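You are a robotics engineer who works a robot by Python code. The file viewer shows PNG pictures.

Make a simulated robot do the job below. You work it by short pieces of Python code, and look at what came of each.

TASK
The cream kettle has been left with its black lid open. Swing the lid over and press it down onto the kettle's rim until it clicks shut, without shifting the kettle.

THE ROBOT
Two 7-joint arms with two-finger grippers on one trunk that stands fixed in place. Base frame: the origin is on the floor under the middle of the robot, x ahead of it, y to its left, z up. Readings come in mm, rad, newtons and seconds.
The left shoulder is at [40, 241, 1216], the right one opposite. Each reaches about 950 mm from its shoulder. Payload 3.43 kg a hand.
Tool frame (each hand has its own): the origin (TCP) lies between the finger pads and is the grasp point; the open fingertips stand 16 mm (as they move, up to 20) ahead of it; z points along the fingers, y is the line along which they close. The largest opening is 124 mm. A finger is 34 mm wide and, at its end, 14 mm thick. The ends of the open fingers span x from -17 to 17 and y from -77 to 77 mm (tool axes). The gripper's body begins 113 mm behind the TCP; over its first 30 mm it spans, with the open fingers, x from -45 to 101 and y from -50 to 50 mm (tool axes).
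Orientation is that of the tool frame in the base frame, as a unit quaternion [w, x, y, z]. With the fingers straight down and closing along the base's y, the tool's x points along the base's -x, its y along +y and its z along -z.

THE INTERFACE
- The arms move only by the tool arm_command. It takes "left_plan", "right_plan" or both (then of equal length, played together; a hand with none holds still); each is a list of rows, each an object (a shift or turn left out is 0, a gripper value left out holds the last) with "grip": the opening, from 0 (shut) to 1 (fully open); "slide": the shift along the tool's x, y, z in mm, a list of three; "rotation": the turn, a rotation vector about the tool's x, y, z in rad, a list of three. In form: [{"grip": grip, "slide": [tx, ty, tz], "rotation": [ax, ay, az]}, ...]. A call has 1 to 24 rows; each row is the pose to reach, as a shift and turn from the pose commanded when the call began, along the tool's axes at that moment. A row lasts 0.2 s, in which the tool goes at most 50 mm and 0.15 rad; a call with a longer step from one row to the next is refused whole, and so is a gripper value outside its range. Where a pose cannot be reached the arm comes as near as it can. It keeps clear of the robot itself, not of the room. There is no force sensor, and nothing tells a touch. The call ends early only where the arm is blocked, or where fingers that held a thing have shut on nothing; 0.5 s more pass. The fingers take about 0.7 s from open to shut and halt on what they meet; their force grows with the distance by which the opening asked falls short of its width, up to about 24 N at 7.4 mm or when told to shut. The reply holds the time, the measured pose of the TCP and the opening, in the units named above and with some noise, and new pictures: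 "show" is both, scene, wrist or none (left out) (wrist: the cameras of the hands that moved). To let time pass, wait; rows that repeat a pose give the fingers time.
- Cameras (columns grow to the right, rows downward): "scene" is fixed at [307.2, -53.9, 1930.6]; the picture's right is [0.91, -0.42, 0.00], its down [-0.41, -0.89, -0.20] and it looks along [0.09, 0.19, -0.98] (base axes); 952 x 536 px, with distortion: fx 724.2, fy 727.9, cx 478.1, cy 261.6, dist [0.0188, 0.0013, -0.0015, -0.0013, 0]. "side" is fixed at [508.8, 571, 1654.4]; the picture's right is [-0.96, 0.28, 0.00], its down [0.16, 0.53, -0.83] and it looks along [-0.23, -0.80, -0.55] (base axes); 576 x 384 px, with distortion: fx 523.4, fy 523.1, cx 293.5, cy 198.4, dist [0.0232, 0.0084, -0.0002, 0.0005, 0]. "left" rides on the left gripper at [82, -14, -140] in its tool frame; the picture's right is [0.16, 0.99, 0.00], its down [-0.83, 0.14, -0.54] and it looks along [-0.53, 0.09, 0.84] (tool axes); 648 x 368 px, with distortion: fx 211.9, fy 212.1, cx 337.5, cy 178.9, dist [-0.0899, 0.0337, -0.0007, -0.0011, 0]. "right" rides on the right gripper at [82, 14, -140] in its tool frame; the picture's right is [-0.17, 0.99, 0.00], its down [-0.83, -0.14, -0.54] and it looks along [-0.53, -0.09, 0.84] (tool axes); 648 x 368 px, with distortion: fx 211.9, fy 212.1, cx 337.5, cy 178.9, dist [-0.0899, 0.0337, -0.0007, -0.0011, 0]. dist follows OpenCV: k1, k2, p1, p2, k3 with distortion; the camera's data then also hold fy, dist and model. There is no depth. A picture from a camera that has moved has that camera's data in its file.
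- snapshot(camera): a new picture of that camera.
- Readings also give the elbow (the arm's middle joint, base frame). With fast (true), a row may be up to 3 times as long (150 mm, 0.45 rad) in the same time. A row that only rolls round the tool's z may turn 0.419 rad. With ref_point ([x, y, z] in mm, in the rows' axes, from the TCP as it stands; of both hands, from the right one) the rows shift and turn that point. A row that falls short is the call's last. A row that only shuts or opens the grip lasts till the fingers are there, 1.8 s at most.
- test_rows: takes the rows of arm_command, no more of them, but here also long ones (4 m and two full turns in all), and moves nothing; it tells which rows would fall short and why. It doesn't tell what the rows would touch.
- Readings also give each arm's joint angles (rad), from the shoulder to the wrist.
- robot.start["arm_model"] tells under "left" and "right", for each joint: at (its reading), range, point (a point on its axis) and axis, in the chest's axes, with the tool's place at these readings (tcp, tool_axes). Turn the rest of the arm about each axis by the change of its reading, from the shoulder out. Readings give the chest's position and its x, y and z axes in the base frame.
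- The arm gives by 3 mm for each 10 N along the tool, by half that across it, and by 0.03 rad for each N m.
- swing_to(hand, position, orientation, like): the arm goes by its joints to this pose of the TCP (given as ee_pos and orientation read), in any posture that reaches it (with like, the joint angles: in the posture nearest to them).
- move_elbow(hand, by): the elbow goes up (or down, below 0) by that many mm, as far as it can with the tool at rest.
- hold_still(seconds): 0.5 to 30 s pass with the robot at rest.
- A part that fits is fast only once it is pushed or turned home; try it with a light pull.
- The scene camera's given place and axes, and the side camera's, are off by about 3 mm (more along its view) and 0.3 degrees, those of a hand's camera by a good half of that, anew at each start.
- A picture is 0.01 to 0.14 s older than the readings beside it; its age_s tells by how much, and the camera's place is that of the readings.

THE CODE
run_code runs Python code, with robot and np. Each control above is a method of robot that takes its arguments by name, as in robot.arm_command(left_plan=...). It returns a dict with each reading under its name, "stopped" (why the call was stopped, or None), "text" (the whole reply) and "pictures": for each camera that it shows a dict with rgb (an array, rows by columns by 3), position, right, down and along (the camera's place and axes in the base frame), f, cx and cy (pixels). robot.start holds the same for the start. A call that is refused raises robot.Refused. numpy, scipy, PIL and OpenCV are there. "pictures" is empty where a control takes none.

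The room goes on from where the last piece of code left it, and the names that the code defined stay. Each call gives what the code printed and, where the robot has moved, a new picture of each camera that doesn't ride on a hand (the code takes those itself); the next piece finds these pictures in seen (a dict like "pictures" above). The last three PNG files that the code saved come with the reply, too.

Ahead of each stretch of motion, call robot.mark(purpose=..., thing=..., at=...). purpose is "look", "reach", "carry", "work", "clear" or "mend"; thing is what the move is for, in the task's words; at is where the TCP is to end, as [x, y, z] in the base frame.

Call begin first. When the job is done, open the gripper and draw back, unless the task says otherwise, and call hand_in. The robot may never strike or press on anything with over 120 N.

Request:
begin()

```text
The code runs in /workdir/runs/start0.
t: 0.0
left_ee_pos: [356.3, 213.6, 1365.7]
left_orientation: [0.0, -0.048, 0.999, 0.0]
left_grip_width: 123.9
left_joint angles: [2.672, 0.728, -1.855, 1.705, -1.677, 2.496, -3.007]
left_elbow: [180.9, 461.9, 1474.1]
right_ee_pos: [327.3, -94.7, 1357.3]
right_orientation: [0.0, -0.047, 0.999, 0.001]
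right_grip_width: 124.1
right_joint angles: [2.445, 0.515, -1.494, 1.724, -1.628, 2.426, -2.77]
right_elbow: [251.9, -394.7, 1471.2]
chest position: [0.2, -0.3, 1216.0]
chest axes: [[1.0, 0.0, 0.0], [0.0, 1.0, 0.0], [0.0, 0.0, 1.0]]
at 0 s; pictures: scene, side
```

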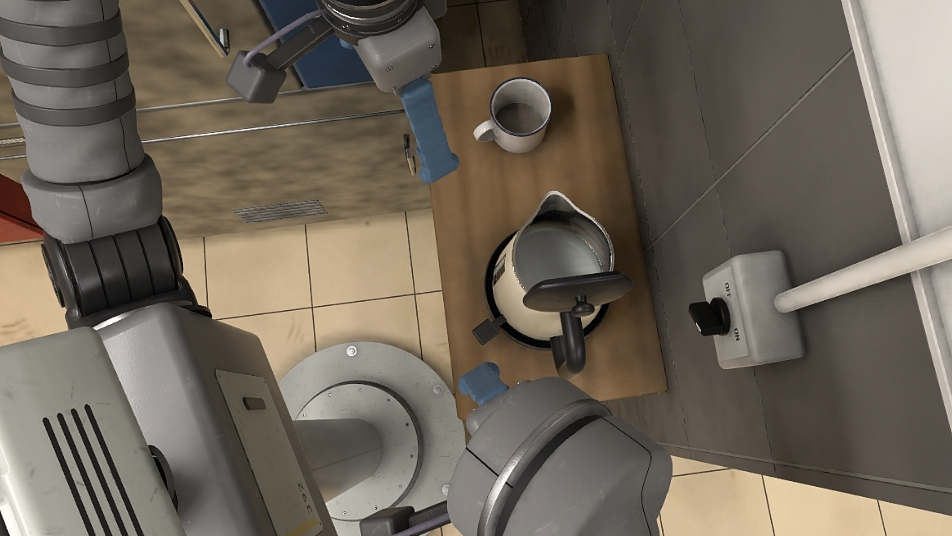

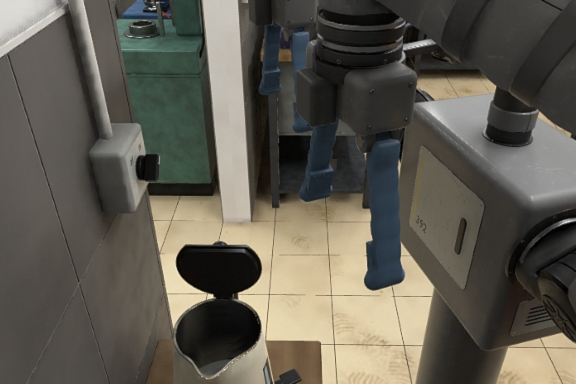

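```python
from PIL import Image
import cv2
print(robot.start.keys())
print(robot.start['arm_model'])
P={}
for c in ['scene','side','left','right']:
    r=robot.snapshot(camera=c)
    P[c]=r['pictures'][c]
    print(c,{k:v for k,v in P[c].items() if k!='rgb'})
def up(img,box,s,name):
    im=Image.fromarray(img).crop(box); im=im.resize((im.width*s,im.height*s),Image.BICUBIC); im.save(name)
up(P['scene']['rgb'],(440,160,680,400),4,'a.png')
up(P['side']['rgb'],(140,220,340,384),5,'b.png')
Image.fromarray(np.vstack([P['left']['rgb'],P['right']['rgb']])).resize((1296,1472),Image.BICUBIC).save('c.png')
```

```text
dict_keys(['stopped', 'text', 't', 'left_ee_pos', 'left_orientation', 'left_grip_width', 'left_joint angles', 'left_elbow', 'right_ee_pos', 'right_orientation', 'right_grip_width', 'right_joint angles', 'right_elbow', 'chest position', 'chest axes', 'pictures', 'arm_model'])
{'left': {'at': [2.67192, 0.72815, -1.85616, 1.70519, -1.67726, 2.496, -3.00668], 'range': [[-1.15192, 2.96706], [-0.40143, 2.56563], [-2.56563, 2.56563], [0.03491, 2.51327], [-2.86234, 2.86234], [-2.86234, 2.86234], [-3.00197, 3.00197]], 'point': [[40.0, 168.3, 0.0], [40.0, 241.2, 0.0], [77.1, 314.4, 73.1], [180.6, 462.6, 257.6], [245.5, 395.2, 317.2], [356.3, 214.4, 396.1], [356.3, 214.4, 341.1]], 'axis': [[0.0, -1.0, 0.0], [-0.8917, 0.0, 0.4526], [-0.3378, -0.6655, -0.6655], [0.7709, 0.2101, -0.6014], [-0.4899, 0.7989, -0.3489], [0.0346, 0.8655, 0.4997], [0.0005, 0.0005, 1.0]], 'slides': [False, False, False, False, False, False, False], 'tcp': [356.2, 214.3, 151.1], 'tool_axes': [[-0.9955, -0.0951, 0.0006], [-0.0951, 0.9955, -0.0005], [-0.0005, -0.0005, -1.0]]}, 'right': {'at': [2.44486, 0.51417, -1.49435, 1.72369, -1.62874, 2.42636, -2.77054], 'range': [[-1.15192, 2.96706], [-0.40143, 2.56563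], [-2.56563, 2.56563], [0.03491, 2.51327], [-2.86234, 2.86234], [-2.86234, 2.86234], [-3.00197, 3.00197]], 'point': [[40.0, -168.4, 0.0], [40.0, -241.3, 0.0], [101.4, -295.3, 73.4], [252.7, -394.3, 257.8], [289.0, -306.0, 314.4], [327.1, -94.9, 386.4], [327.1, -94.8, 331.4]], 'axis': [[0.0, -1.0, 0.0], [0.7669, 0.0, -0.6418], [0.5588, -0.4918, 0.6677], [-0.7887, -0.0665, 0.6111], [0.1682, 0.9329, 0.3185], [-0.3874, 0.7759, -0.4978], [-0.0004, 0.0028, -1.0]], 'slides': [False, False, False, False, False, False, False], 'tcp': [327.0, -94.3, 141.4], 'tool_axes': [[-0.9957, -0.0924, 0.0002], [-0.0924, 0.9957, 0.0029], [-0.0004, 0.0028, -1.0]]}}
scene {'position': array([ 307.2,  -53.9, 1930.6]), 'right': array([ 0.9087, -0.4175,  0.    ]), 'down': array([-0.4087, -0.8894, -0.205 ]), 'along': array([ 0.0856,  0.1863, -0.9788]), 'f': 724.2, 'cx': 478.1, 'cy': 261.6, 'fy': 727.9, 'dist': array([ 0.0188,  0.0013, -0.0015, -0.0013,  0.    ]), 'model': 'radial', 'age_s': 0.015}
side {'position': array([ 508.8,  571. , 1654.4]), 'right': array([-0.9594,  0.2821,  0.    ]), 'down': array([ 0.1563,  0.5314, -0.8326]), 'along': array([-0.2349, -0.7988, -0.5539]), 'f': 523.4, 'cx': 293.5, 'cy': 198.4, 'fy': 523.1, 'dist': array([ 0.0232,  0.0084, -0.0002,  0.0005,  0.    ]), 'model': 'radial', 'age_s': 0.013}
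left {'position': array([ 276.3,  194. , 1506.6]), 'right': array([-2.589e-01,  9.659e-01, -2.000e-04]), 'down': array([0.8142, 0.2184, 0.538 ]), 'along': array([ 0.5197,  0.1392, -0.8429]), 'f': 211.9, 'cx': 337.5, 'cy': 178.9, 'fy': 212.1, 'dist': array([-0.0899,  0.0337, -0.0007, -0.0011,  0.    ]), 'model': 'radial', 'age_s': 0.029}
right {'position': array([ 244.4,  -88.2, 1497.5]), 'right': array([0.0745, 0.9973, 0.0026]), 'down': array([ 0.8407, -0.0642,  0.5378]), 'along': array([ 0.5364, -0.038 , -0.8431]), 'f': 211.9, 'cx': 337.5, 'cy': 178.9, 'fy': 212.1, 'dist': array([-0.0899,  0.0337, -0.0007, -0.0011,  0.    ]), 'model': 'radial', 'age_s': 0.033}
at 0 s; pictures: a.png, b.png, c.png
```

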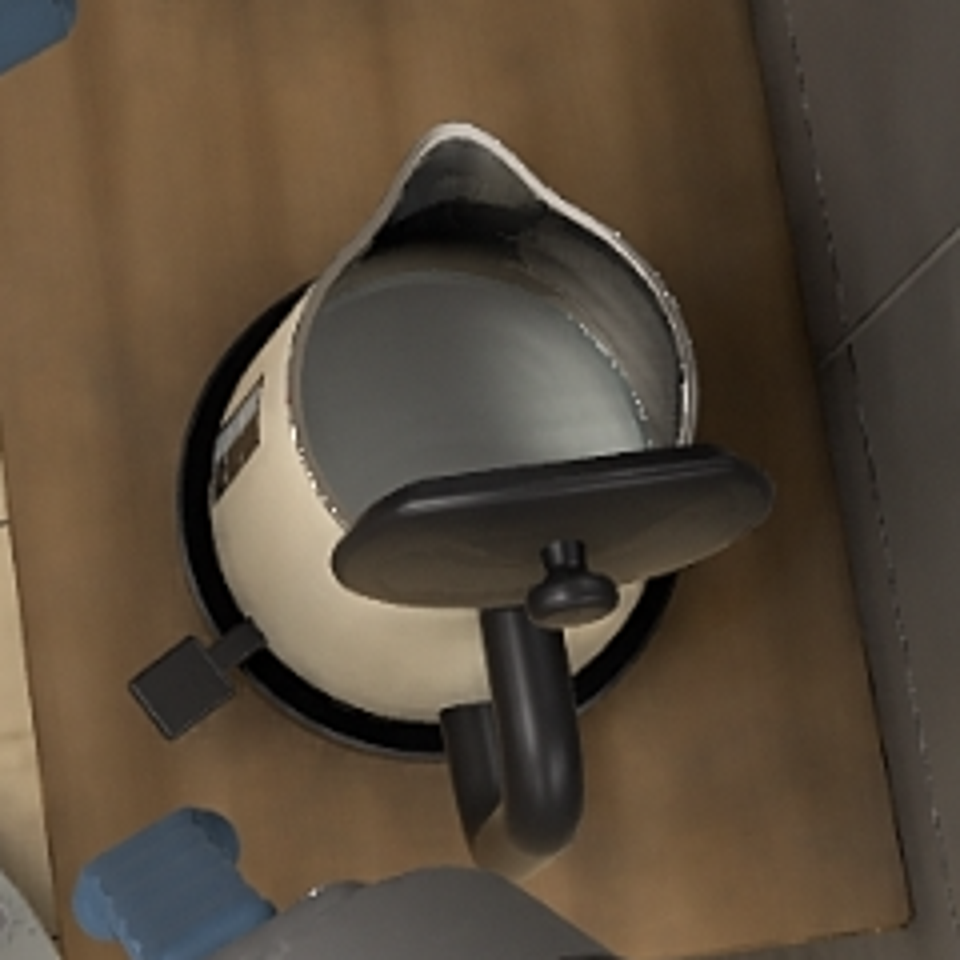

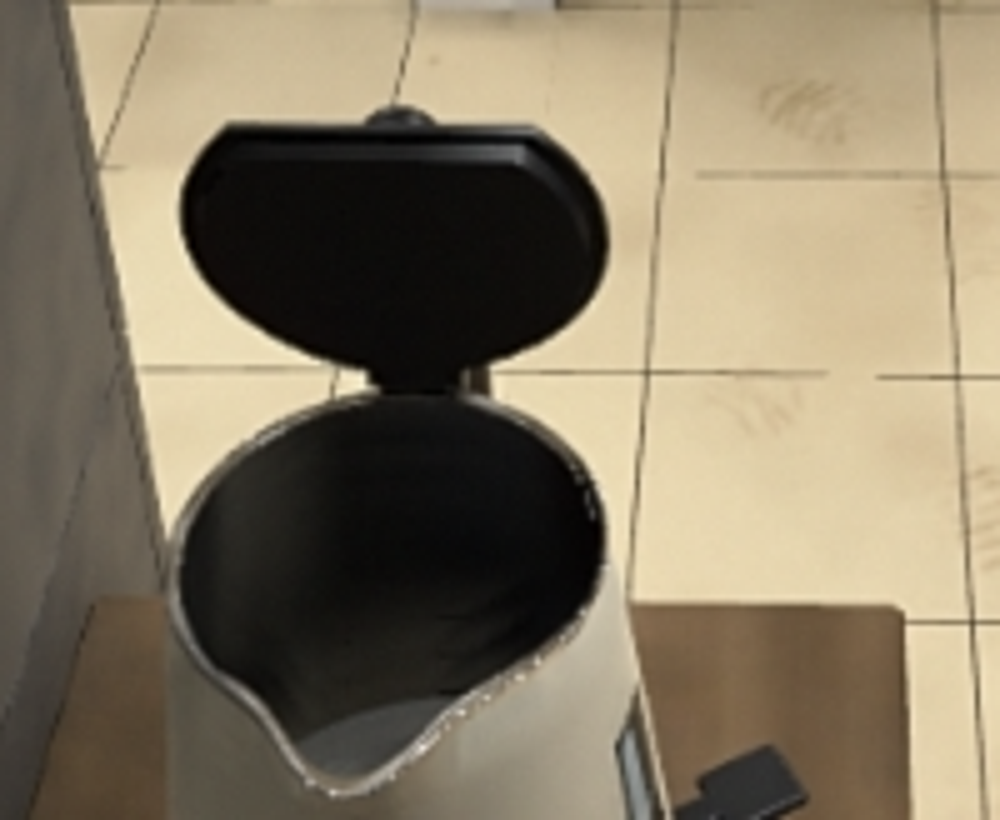

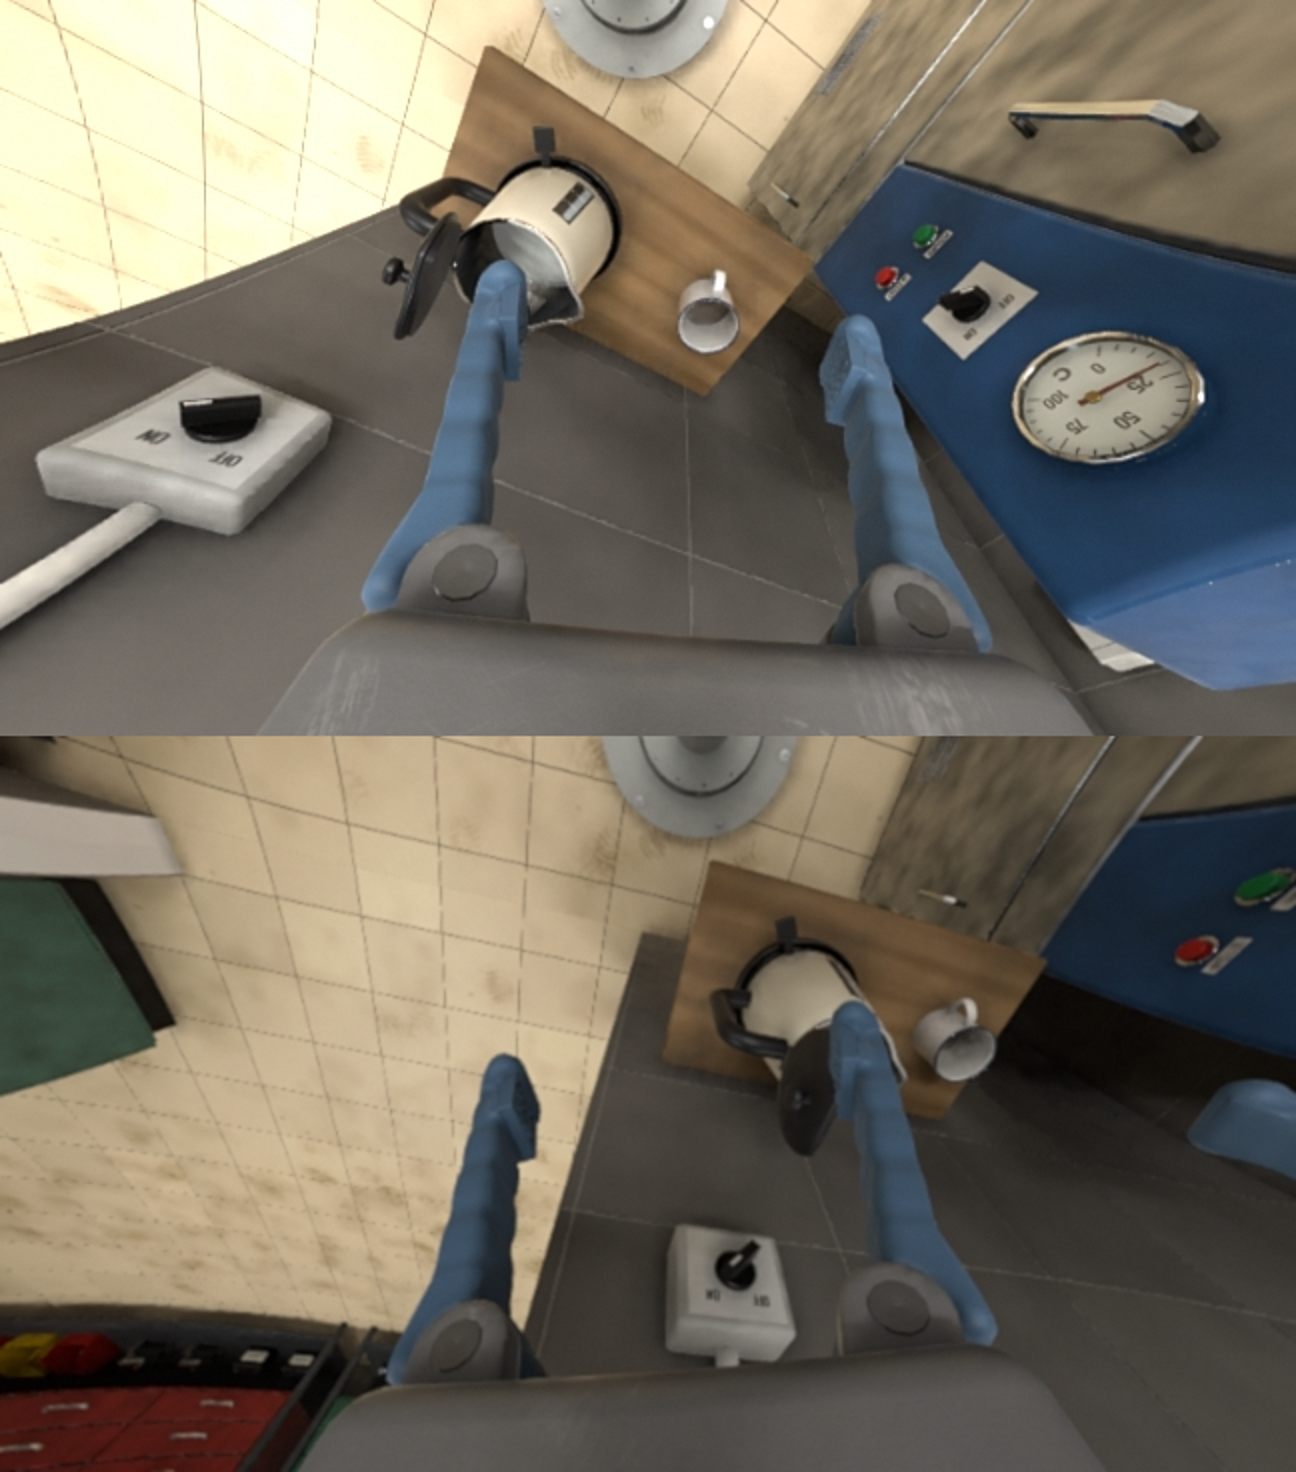

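```python
def ray(c,uv):
    K=np.array([[c['f'],0,c['cx']],[0,c['fy'],c['cy']],[0,0,1]])
    n=cv2.undistortPoints(np.array([[uv]],float),K,np.array(c['dist']))[0,0]
    d=n[0]*c['right']+n[1]*c['down']+c['along']
    return np.array(c['position']),d/np.linalg.norm(d)
def proj(c,X):
    X=np.atleast_2d(X).astype(float)-c['position']
    R=np.array([c['right'],c['down'],c['along']])
    K=np.array([[c['f'],0,c['cx']],[0,c['fy'],c['cy']],[0,0,1]])
    return cv2.projectPoints(X@R.T,np.zeros(3),np.zeros(3),K,np.array(c['dist']))[0][:,0]
def tri(obs):
    A=np.zeros((3,3));b=np.zeros(3);rs=[]
    for c,uv in obs:
        o,d=ray(c,uv);M=np.eye(3)-np.outer(d,d);A+=M;b+=M@o;rs.append((o,M))
    X=np.linalg.solve(A,b)
    return X.round(1),[round(float(np.linalg.norm(M@(X-o))),1) for o,M in rs]
def onz(c,uv,z):
    o,d=ray(c,uv);return o+d*(z-o[2])/d[2]
sc=lambda u,v:(P['scene'],(440+(u+.5)/4-.5,160+(v+.5)/4-.5))
sd=lambda u,v:(P['side'],(140+(u+.5)/5-.5,220+(v+.5)/5-.5))
lf=lambda u,v:(P['left'],((u+.5)/2-.5,(v+.5)/2-.5))
rt=lambda u,v:(P['right'],((u+.5)/2-.5,(v-736+.5)/2-.5))
print('spout',tri([sc(455,125),sd(335,797),lf(582,319)]))
print('knob',tri([sc(572,600),sd(400,125),lf(394,270),rt(799,1102)]))
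print('lid c1',tri([sc(405,490),sd(540,127)]))
print('lid c2',tri([sc(722,452),sd(228,122)]))
print('switch',tri([sc(182,686),sd(755,783),lf(544,139),rt(786,930)]))
print('table c',tri([(P['scene'],(667,390)),sd(95,600),rt(664,1061)]))
print('table c',tri([sd(903,607),lf(487,45),rt(712,861)]))
print('table c',tri([(P['scene'],(608,54)),lf(706,395),rt(945,1118)]))
print('wall knob',tri([(P['scene'],(700,318)),(P['side'],(155,167)),lf(220,408),rt(742,1260)]))
up(P['left']['rgb'],(170,50,330,190),6,'a.png')
up(P['right']['rgb'],(330,70,490,230),6,'b.png')
g=(255*(P['side']['rgb']/255.)**0.5).astype(np.uint8)
up(g,(140,220,340,384),5,'c.png')
```

```text
spout (array([ 495.4,  146.4, 1113.3]), [4.8, 1.8, 6.0])
knob (array([ 447.6,    1.2, 1198.2]), [5.4, 3.7, 7.5, 2.9])
lid c1 (array([ 415.9,   36.4, 1222.2]), [1.3, 1.3])
lid c2 (array([ 493. ,   11.7, 1222.3]), [0.0, 0.0])
switch (array([361.1,  45.6, 942.5]), [3.4, 3.2, 5.8, 1.7])
table c (array([ 560.2, -131.6,  903. ]), [2.8, 0.7, 3.3])
table c (array([279.4, -40.6, 904.7]), [2.9, 4.7, 2.8])
table c (array([715.7, 364.4, 895.5]), [8.3, 4.4, 4.1])
wall knob (array([ 517.6,  -58.1, 1302.2]), [2.6, 2.9, 4.9, 0.6])
at 0 s; pictures: a.png, b.png, c.png
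```

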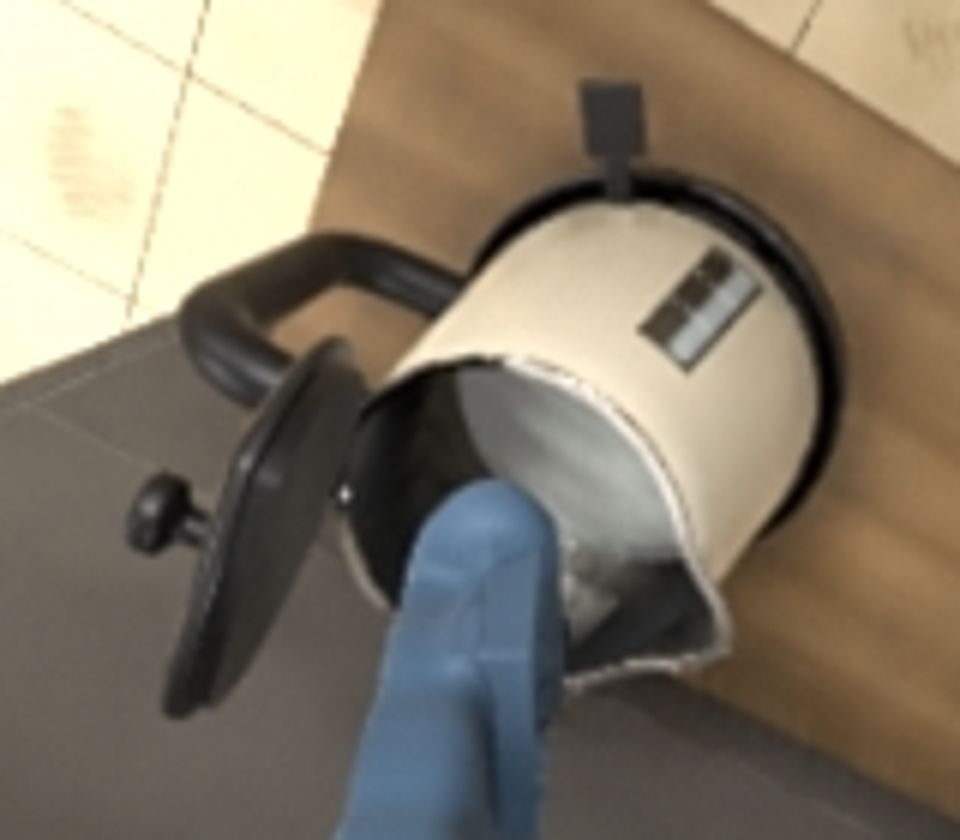

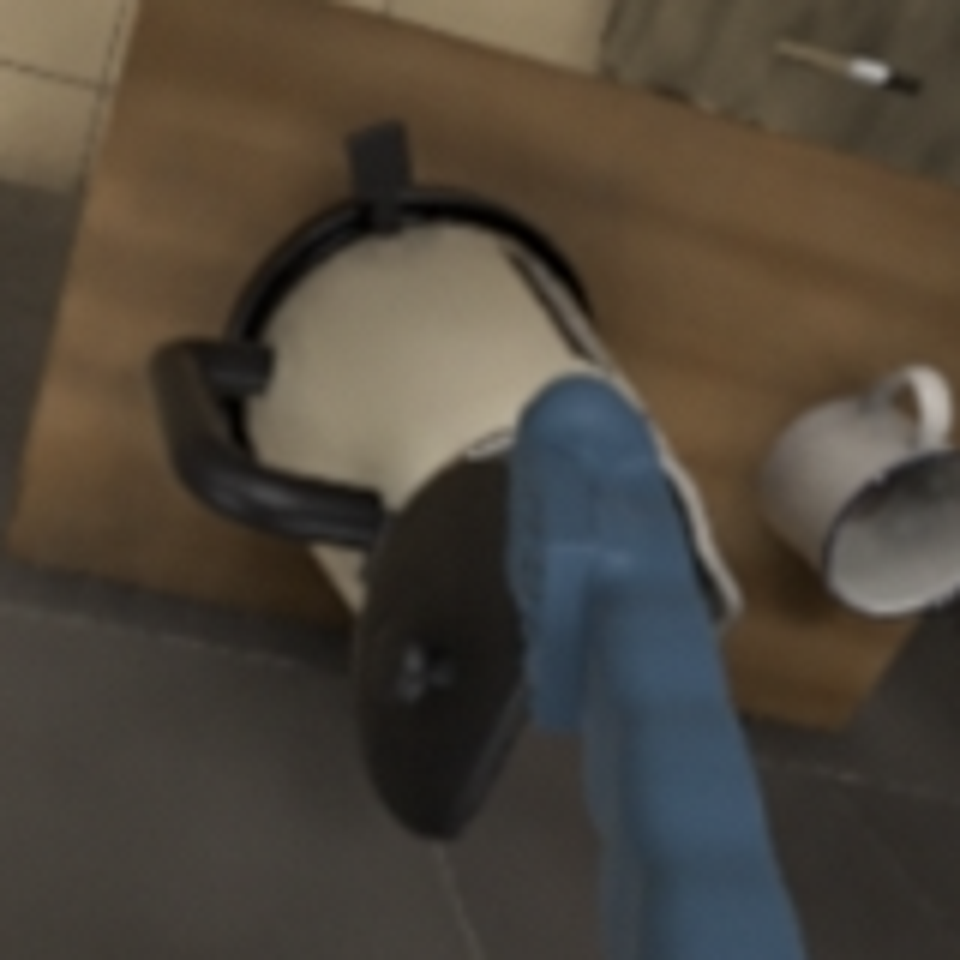

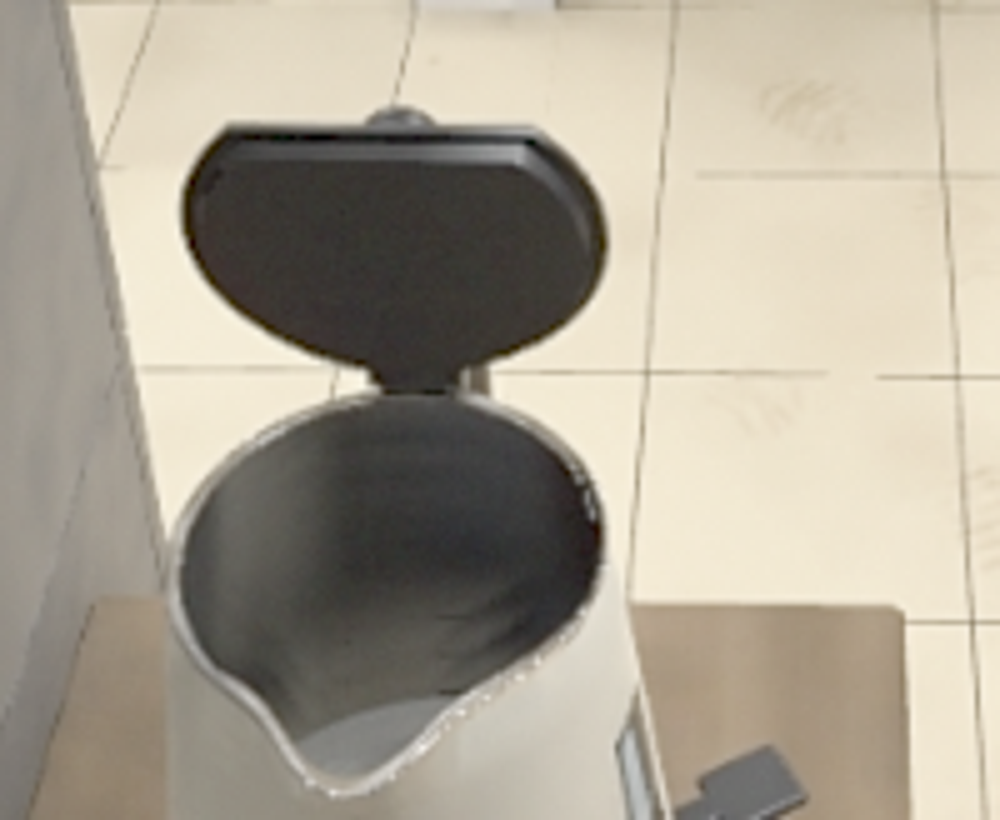

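```python
from scipy.optimize import least_squares
lf6=lambda u,v:(P['left'],(170+(u+.5)/6-.5,50+(v+.5)/6-.5))
rt6=lambda u,v:(P['right'],(330+(u+.5)/6-.5,70+(v+.5)/6-.5))
rim=[sc(*p) for p in [(288,385),(296,445),(320,500),(303,315),(698,390),(688,330),(660,275),(625,240),(695,435)]]+[sd(*p) for p in [(168,580),(180,520),(230,455),(300,410),(350,394),(500,398),(560,437),(600,495),(608,550),(590,610),(180,635)]]+[lf6(*p) for p in [(500,355),(570,373),(630,418),(420,368),(338,500),(350,565),(380,605)]]
def res(p):
    return [np.linalg.norm(onz(c,uv,p[2])[:2]-p[:2])-p[3] for c,uv in rim]
s=least_squares(res,[475,80,1115,57]);print(s.x,np.round(s.fun,1))
for z in [1110,1115,1120]:
  for sub in (rim[:9],rim[9:20],rim[20:]):
    pts=np.array([onz(c,uv,z)[:2] for c,uv in sub])
    q=least_squares(lambda p:np.linalg.norm(pts-p[:2],axis=1)-p[2],[475,80,57]);print(z,q.x.round(1))
print('knob',tri([sc(572,598),sd(400,132),lf6(160,514),rt6(412,672)]))
print('knob base',tri([sc(563,548),lf6(210,535),rt6(445,670)]))
print('c1',tri([sc(405,490),sd(540,127),lf6(238,455)]))
print('c2',tri([sc(722,452),sd(228,122),lf6(170,712),rt6(447,838)]))
print('handle',tri([sc(545,820),lf6(210,320),rt6(215,480)]))
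# wall box
S=lambda u,v:(P['scene'],(u,v)); D=lambda u,v:(P['side'],(u,v))
print('box top front +y',tri([S(733,258),D(118,155),lf(240,497),rt(792,1337)]))
print('box top front -y',tri([S(752,364),D(141,126),lf(42,455),rt(668,1322)]))
print('box bot front +y',tri([S(703,277),D(135,210),lf(328,413),rt(772,1234)]))
print('box bot front -y',tri([S(719,366),lf(215,368),rt(675,1226)]))
print('box top back +y',tri([S(782,251),D(90,152),lf(238,533),rt(778,1361)]))
```

```text
[ 469.00696039   71.11085958 1115.08499777   58.95838435] [-2.6 -0.9  1.2 -4.6  3.1  2.   0.6 -1.2  4.3 -0.7  0.3  1.1  2.5  2.9
  3.7  1.4  0.5  0.3  0.3 -0.7 -0.   2.7  3.7 -3.3 -6.6 -4.5 -5.5]
1110 [470.6  66.   59.6]
1110 [467.8  64.1  59.8]
1110 [471.1  75.8  59.8]
1115 [469.6  65.3  59.3]
1115 [468.1  68.7  59.3]
1115 [468.7  77.3  59. ]
1120 [468.6  64.6  58.9]
1120 [468.5  73.4  58.7]
1120 [466.2  78.8  58.3]
knob (array([4.4810e+02, 6.0000e-01, 1.1961e+03]), [4.3, 3.2, 6.0, 1.6])
knob base (array([ 455.1,   12.9, 1185.5]), [3.4, 1.7, 2.1])
c1 (array([ 415.5,   37.8, 1219.8]), [2.6, 2.6, 3.8])
c2 (array([ 493.9,   12.5, 1218.3]), [0.5, 3.8, 5.3, 2.1])
handle (array([ 437.1,  -44.8, 1076.5]), [6.2, 3.1, 5.4])
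box top front +y (array([ 555.1,  -25.9, 1341.4]), [2.9, 3.6, 5.7, 2.0])
box top front -y (array([ 528. , -109.8, 1340.6]), [3.2, 3.2, 7.9, 4.6])
box bot front +y (array([ 551.1,  -25.7, 1258. ]), [2.9, 4.6, 5.5, 3.1])
box bot front -y (array([ 533.1, -107.5, 1251. ]), [3.9, 3.5, 3.1])
box top back +y (array([ 589.8,  -35.4, 1344.7]), [4.1, 5.0, 6.9, 0.9])
at 0 s; pictures: none, as the robot has not moved
```

```python
from scipy.spatial.transform import Rotation as Rot, Slerp
a=np.radians(17.9)
F=np.array([np.sin(a),np.cos(a),0]);N=np.array([np.cos(a),-np.sin(a),0]);Z=np.array([0,0,1.])
C0=np.array([469.3,68.5,0])
W=lambda f,n,z:C0+f*F+n*N+z*Z
loc=lambda X:np.array([(X-C0)@F,(X-C0)@N,X[2]]).round(1)
def q2R(q): return Rot.from_quat([q[1],q[2],q[3],q[0]])
cmd_p=np.array(robot.start['right_ee_pos'],float);cmd_R=q2R(robot.start['right_orientation'])
Rg=Rot.from_matrix(np.column_stack([F,np.cross(-Z,F),-Z]))
def rows(poses):
    out=[]
    for p,R,g in poses:
        r={'slide':cmd_R.inv().apply(p-cmd_p).tolist(),'rotation':(cmd_R.inv()*R).as_rotvec().tolist()}
        if g is not None:r['grip']=float(g)
        out.append(r)
    return out
print(loc(cmd_p),(cmd_R.inv()*Rg).as_rotvec())
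G=46/124
pre=W(-98,0,1220)
n=18
def prof(n,ramp=3):
    v=np.array([min(1,(i+.5)/ramp,(n-i-.5)/ramp) for i in range(n)]);return np.cumsum(v)/v.sum()
sl=Slerp([0,1],Rot.concatenate([cmd_R,Rg]))
mid=W(-150,-12,1245)
app=[]
for s in np.clip(prof(n),0,1):
    p=(1-s)**2*cmd_p+2*s*(1-s)*mid+s*s*pre
    app.append((p,sl(s),1+(G-1)*min(1,s/0.5)))
R_=rows(app)
print(robot.test_rows(right_plan=R_)['text'])
print(robot.test_rows(right_plan=rows(app+[(W(-40,0,1210),Rg,None),(W(0,0,1180),Rg,None),(W(10,0,1135),Rg,None),(W(-10,0,1260),Rg,None)]))['text'])
up(P['side']['rgb'],(280,100,430,300),5,'a.png')
up(P['scene']['rgb'],(340,20,480,200),5,'b.png')
```

```text
[-198.9  -85.  1357.3] [ 1.39292346e-03 -1.91368055e-03  1.97723427e+00]
every row is in reach
every row is in reach
at 0 s; pictures: scene, side, a.png, b.png
```

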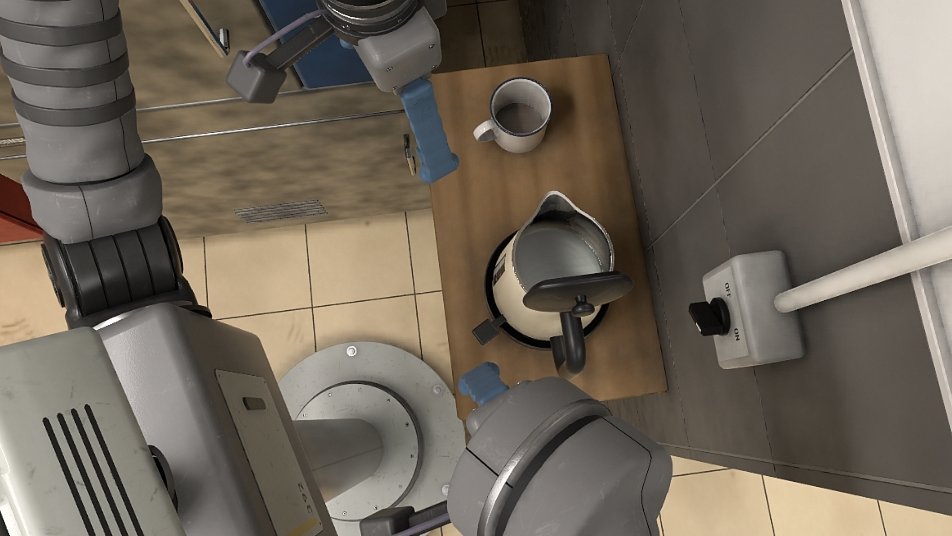

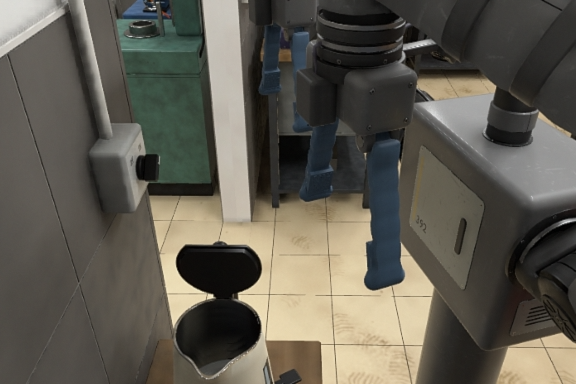

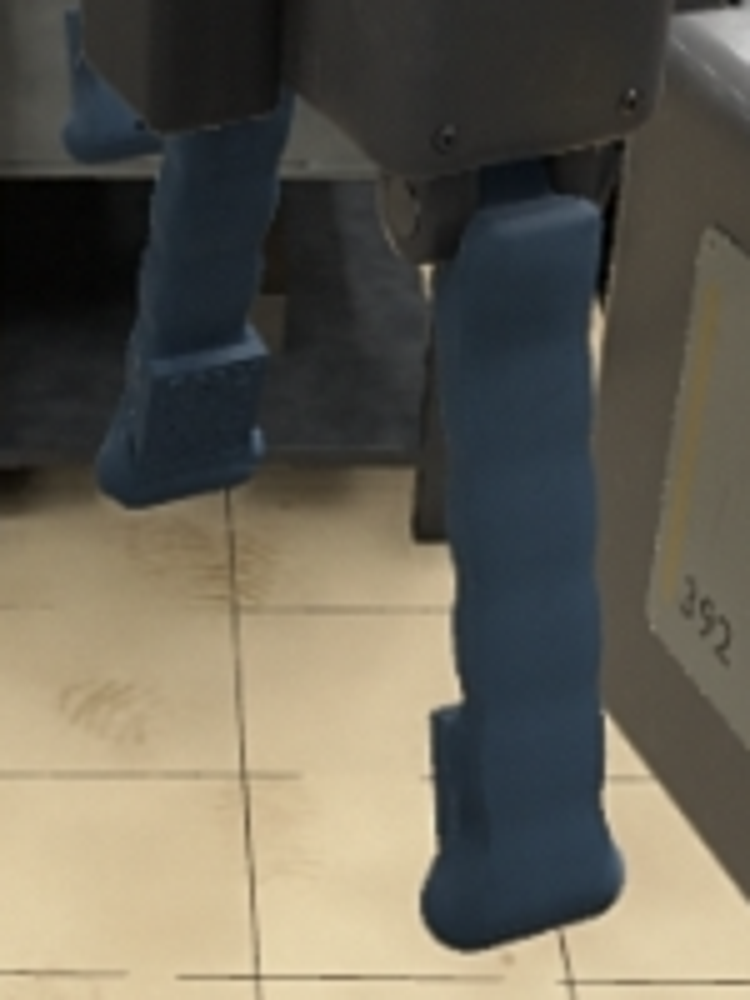

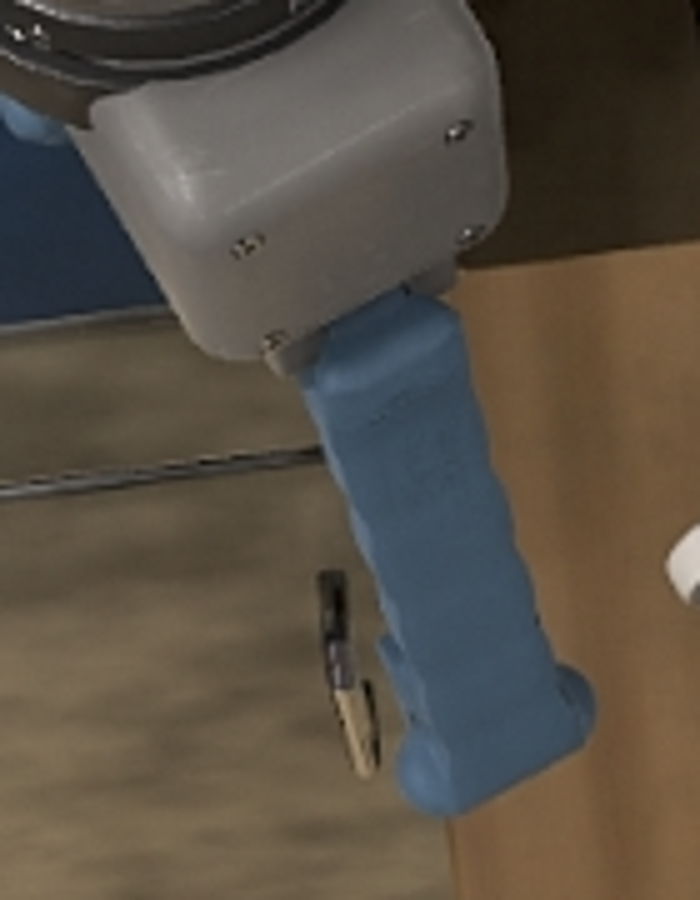

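```python
def go(poses,show='wrist'):
    global cmd_p,cmd_R
    r=robot.arm_command(right_plan=rows(poses),show=show)
    cmd_p,cmd_R=poses[-1][0].copy(),poses[-1][1]
    print(r['text']);print('stopped',r['stopped'],'cmd',loc(cmd_p),'meas',loc(np.array(r['right_ee_pos'])))
    return r
robot.mark(purpose='reach',thing="kettle's black lid",at=pre.round(1).tolist())
r=go(app)
H1=r['pictures']['right']
up(H1['rgb'],(0,0,648,368),2,'a.png')
g=(255*(H1['rgb']/255.)**0.6).astype(np.uint8)
up(g,(220,0,460,220),4,'b.png')
```

```text
t: 4.1
left_ee_pos: [356.3, 213.6, 1365.7]
left_orientation: [0.0, -0.048, 0.999, 0.0]
left_grip_width: 123.9
left_joint angles: [2.672, 0.728, -1.855, 1.705, -1.677, 2.496, -3.007]
left_elbow: [180.9, 461.9, 1474.1]
right_ee_pos: [438.2, -24.1, 1220.7]
right_orientation: [-0.002, 0.809, 0.588, -0.003]
right_grip_width: 46.1
right_joint angles: [2.061, 0.346, -1.484, 1.658, -1.861, 2.215, -0.66]
right_elbow: [351.6, -335.5, 1383.1]
right joints allow a turn about the tool's z of: [4.014, -2.269]
chest position: [0.2, -0.3, 1216.0]
chest axes: [[1.0, 0.0, 0.0], [0.0, 1.0, 0.0], [0.0, 0.0, 1.0]]
stopped None cmd [ -98.    0. 1220.] meas [-9.7700e+01 -1.1000e+00  1.2207e+03]
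at 4 s; pictures: scene, side, a.png, b.png
```

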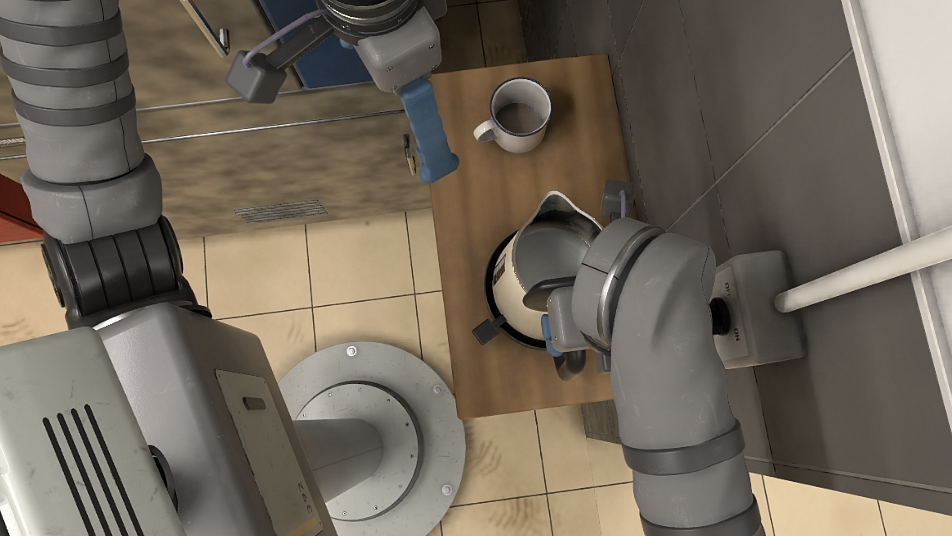

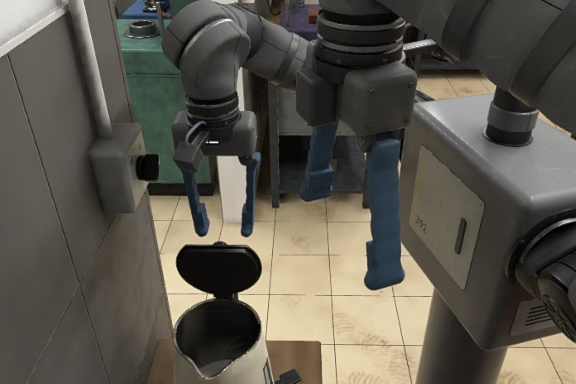

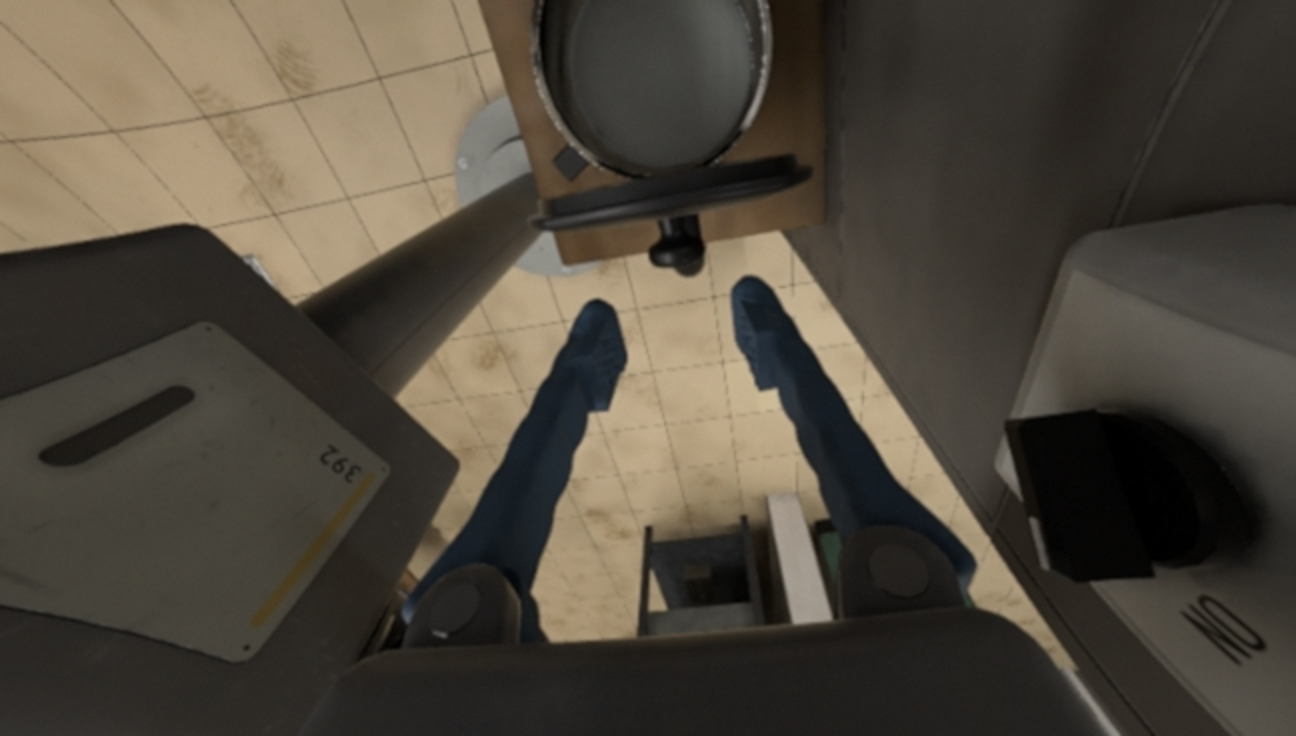

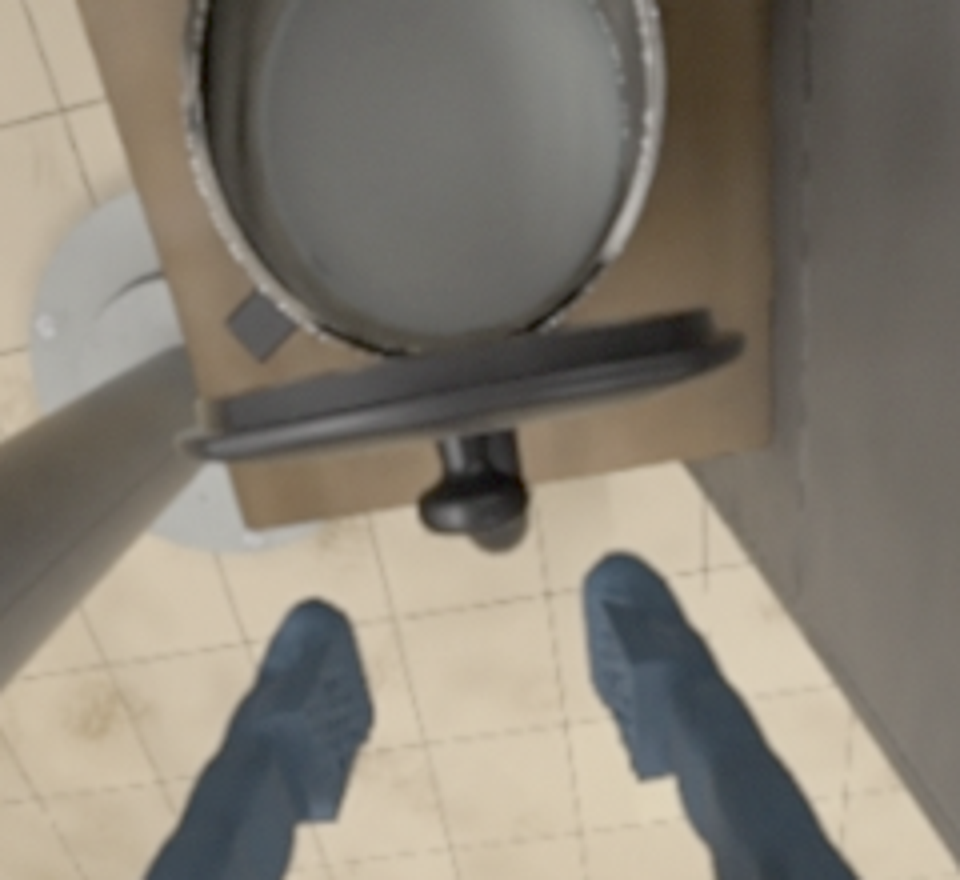

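```python
np.set_printoptions(suppress=True)
h4=lambda u,v:(H1,(220+(u+.5)/4-.5,(v+.5)/4-.5))
print('cam',loc(H1['position']))
X,e=tri([sc(572,598),sd(400,132),lf6(160,514),rt6(412,672),h4(472,505)]);print('knob',loc(X),e)
X,e=tri([rt6(412,672),h4(472,505)]);print('knob',loc(X),e)
X,e=tri([lf6(160,514),h4(472,505)]);print('knob',loc(X),e)
X,e=tri([sd(400,132),h4(472,505)]);print('knob',loc(X),e)
for nm,p,z in [('knob',(472,505),1193),('knobtop',(474,535),1195),('lidL',(182,445),1180),('lidR',(745,343),1180),('topedge',(465,400),1220),('topedge back',(468,425),1220),('dome',(470,432),1185),('plugL',(213,402),1178),('plugR',(708,310),1178)]:
    print(nm,loc(onz(*h4(*p),z)))
rimh=[h4(*p) for p in [(186,30),(184,120),(202,205),(245,283),(310,333),(380,356),(550,328),(610,268),(650,185),(665,90),(660,20)]]
for z in [1105,1110,1115,1120]:
    pts=np.array([loc(onz(c,uv,z))[:2] for c,uv in rimh])
    q=least_squares(lambda p:np.linalg.norm(pts-p[:2],axis=1)-p[2],[0,0,57]);print(z,q.x.round(1),q.fun.round(1))
# check of the side camera against the known fingertips
tp=np.array(r['right_ee_pos']);tR=q2R(r['right_orientation'])
print(proj(seen['side'],[tp+tR.apply([10,y,13]) for y in(-30,30)]))
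print((proj(H1,[tp+tR.apply([10,y,13]) for y in(-30,30)])-[220,0])*4)
up(seen['side']['rgb'],(160,200,290,320),8,'a.png')
```

```text
cam [ -14.7   14.  1360.1]
knob [ -70.9    1.7 1195. ] [4.1, 4.4, 5.6, 1.7, 2.8]
knob [ -69.3    3.5 1194.6] [1.0, 1.0]
knob [ -70.7    4.  1186.7] [1.8, 1.8]
knob [ -68.9    2.1 1200.8] [2.7, 2.7]
knob [ -70.5    4.2 1193. ]
knobtop [ -76.1    3.7 1195. ]
lidL [ -51.2  -55.2 1180. ]
lidR [ -50.2   63.1 1180. ]
topedge [ -44.1    7.6 1220. ]
topedge back [ -48.1    7.4 1220. ]
dome [ -57.9    5.9 1185. ]
plugL [ -44.2  -46.4 1178. ]
plugR [ -43.3   56.4 1178. ]
1105 [ 2.7  3.6 61. ] [-1.1 -0.5  0.8  1.8  0.2 -1.5 -0.  -0.1 -0.2  0.1  0.6]
1110 [ 2.4  3.8 59.9] [-1.1 -0.4  0.8  1.7  0.2 -1.5 -0.1 -0.  -0.2  0.1  0.5]
1115 [ 2.   4.  58.7] [-1.1 -0.5  0.7  1.7  0.2 -1.5 -0.  -0.1 -0.2  0.1  0.6]
1120 [ 1.7  4.2 57.4] [-1.  -0.5  0.8  1.7  0.1 -1.4 -0.1 -0.  -0.2  0.1  0.5]
[[243.07663634 234.56753236]
 [200.25279333 234.08394065]]
[[311.94280871 637.38236372]
 [608.24852815 592.2460591 ]]
at 4 s; pictures: a.png
```

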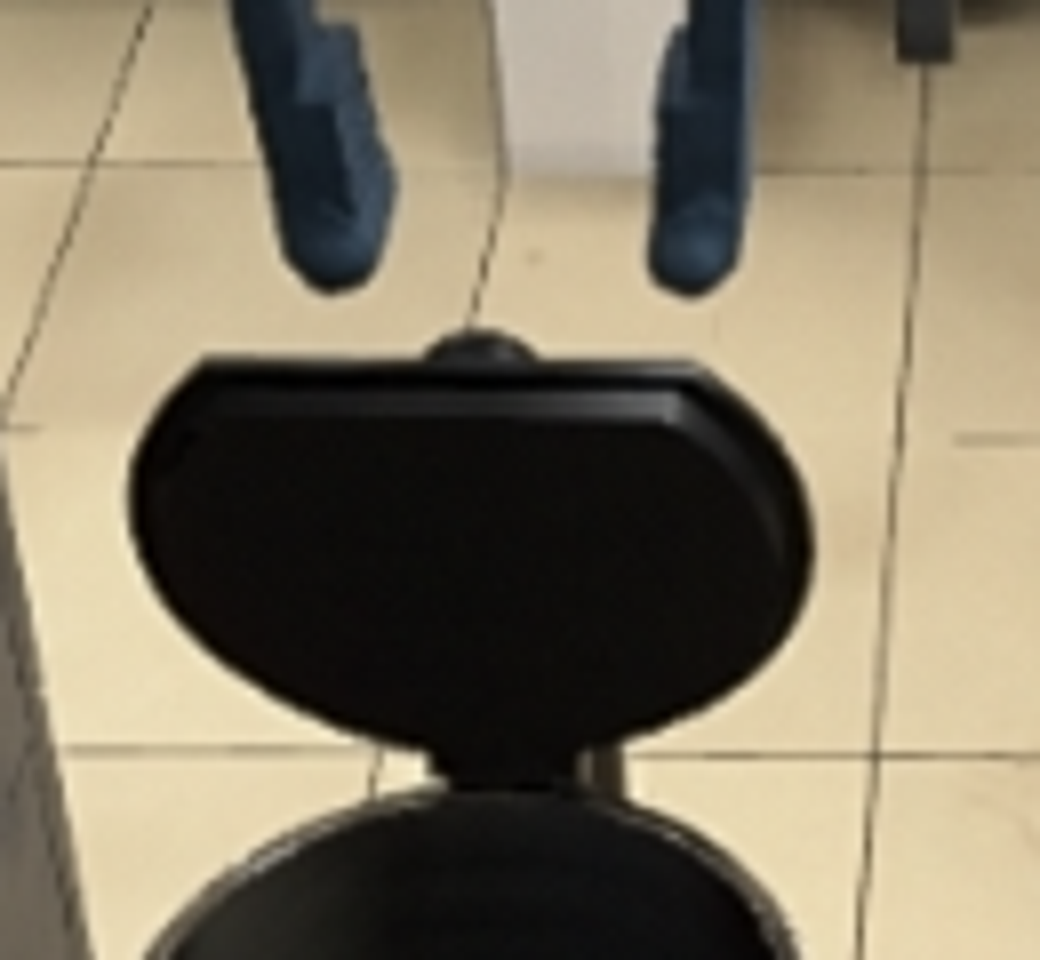

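```python
hf,hz,n0=-61,1114,3.5
def arc(deg,rr=88,h=12):
    t=np.radians(deg)
    return W(hf+rr*np.cos(t)-h*np.sin(t)-10,n0,hz+rr*np.sin(t)+h*np.cos(t)+13)
ps=[W(-91,1,1219.5),W(-79,3,1218)]+[arc(d) for d in [80,73,65,57,49,41,33,26,19,13,8,4,1]]+[arc(0)-2*Z]
print([loc(p).tolist() for p in ps])
robot.mark(purpose='work',thing="kettle's black lid",at=ps[-1].round(1).tolist())
r=go([(p,Rg,None) for p in ps])
H2=r['pictures']['right']
up(H2['rgb'],(0,0,648,368),2,'a.png')
gam=lambda im,k=0.6:(255*(im/255.)**k).astype(np.uint8)
up(gam(H2['rgb']),(220,40,460,260),4,'b.png')
s2=robot.snapshot(camera='side')['pictures']['side']
up(gam(s2['rgb']),(140,220,340,384),5,'c.png')
```

```text
[[-91.0, 1.0, 1219.5], [-79.0, 3.0, 1218.0], [-67.5, 3.5, 1215.7], [-56.7, 3.5, 1214.7], [-44.7, 3.5, 1211.8], [-33.1, 3.5, 1207.3], [-22.3, 3.5, 1201.3], [-12.5, 3.5, 1193.8], [-3.7, 3.5, 1185.0], [2.8, 3.5, 1176.4], [8.3, 3.5, 1167.0], [12.0, 3.5, 1158.5], [14.5, 3.5, 1151.1], [15.9, 3.5, 1145.1], [16.8, 3.5, 1140.5], [17.0, 3.5, 1137.0]]
t: 7.9
left_ee_pos: [356.0, 213.6, 1365.8]
left_orientation: [0.0, -0.048, 0.999, 0.0]
left_grip_width: 123.9
left_joint angles: [2.672, 0.728, -1.855, 1.705, -1.677, 2.496, -3.007]
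left_elbow: [180.9, 461.9, 1474.1]
right_ee_pos: [477.4, 83.4, 1139.8]
right_orientation: [0.004, 0.808, 0.589, 0.001]
right_grip_width: 45.6
right_joint angles: [1.911, 0.065, -1.529, 1.424, -1.951, 2.075, -0.576]
right_elbow: [384.4, -231.4, 1341.0]
right joints allow a turn about the tool's z of: [4.014, -2.443]
chest position: [-0.1, -0.3, 1216.0]
chest axes: [[1.0, 0.0, 0.0003], [0.0, 1.0, 0.0], [-0.0003, 0.0, 1.0]]
stopped None cmd [  17.     3.5 1137. ] meas [  16.7    3.1 1139.8]
at 8 s; pictures: scene, side, a.png, b.png, c.png
```

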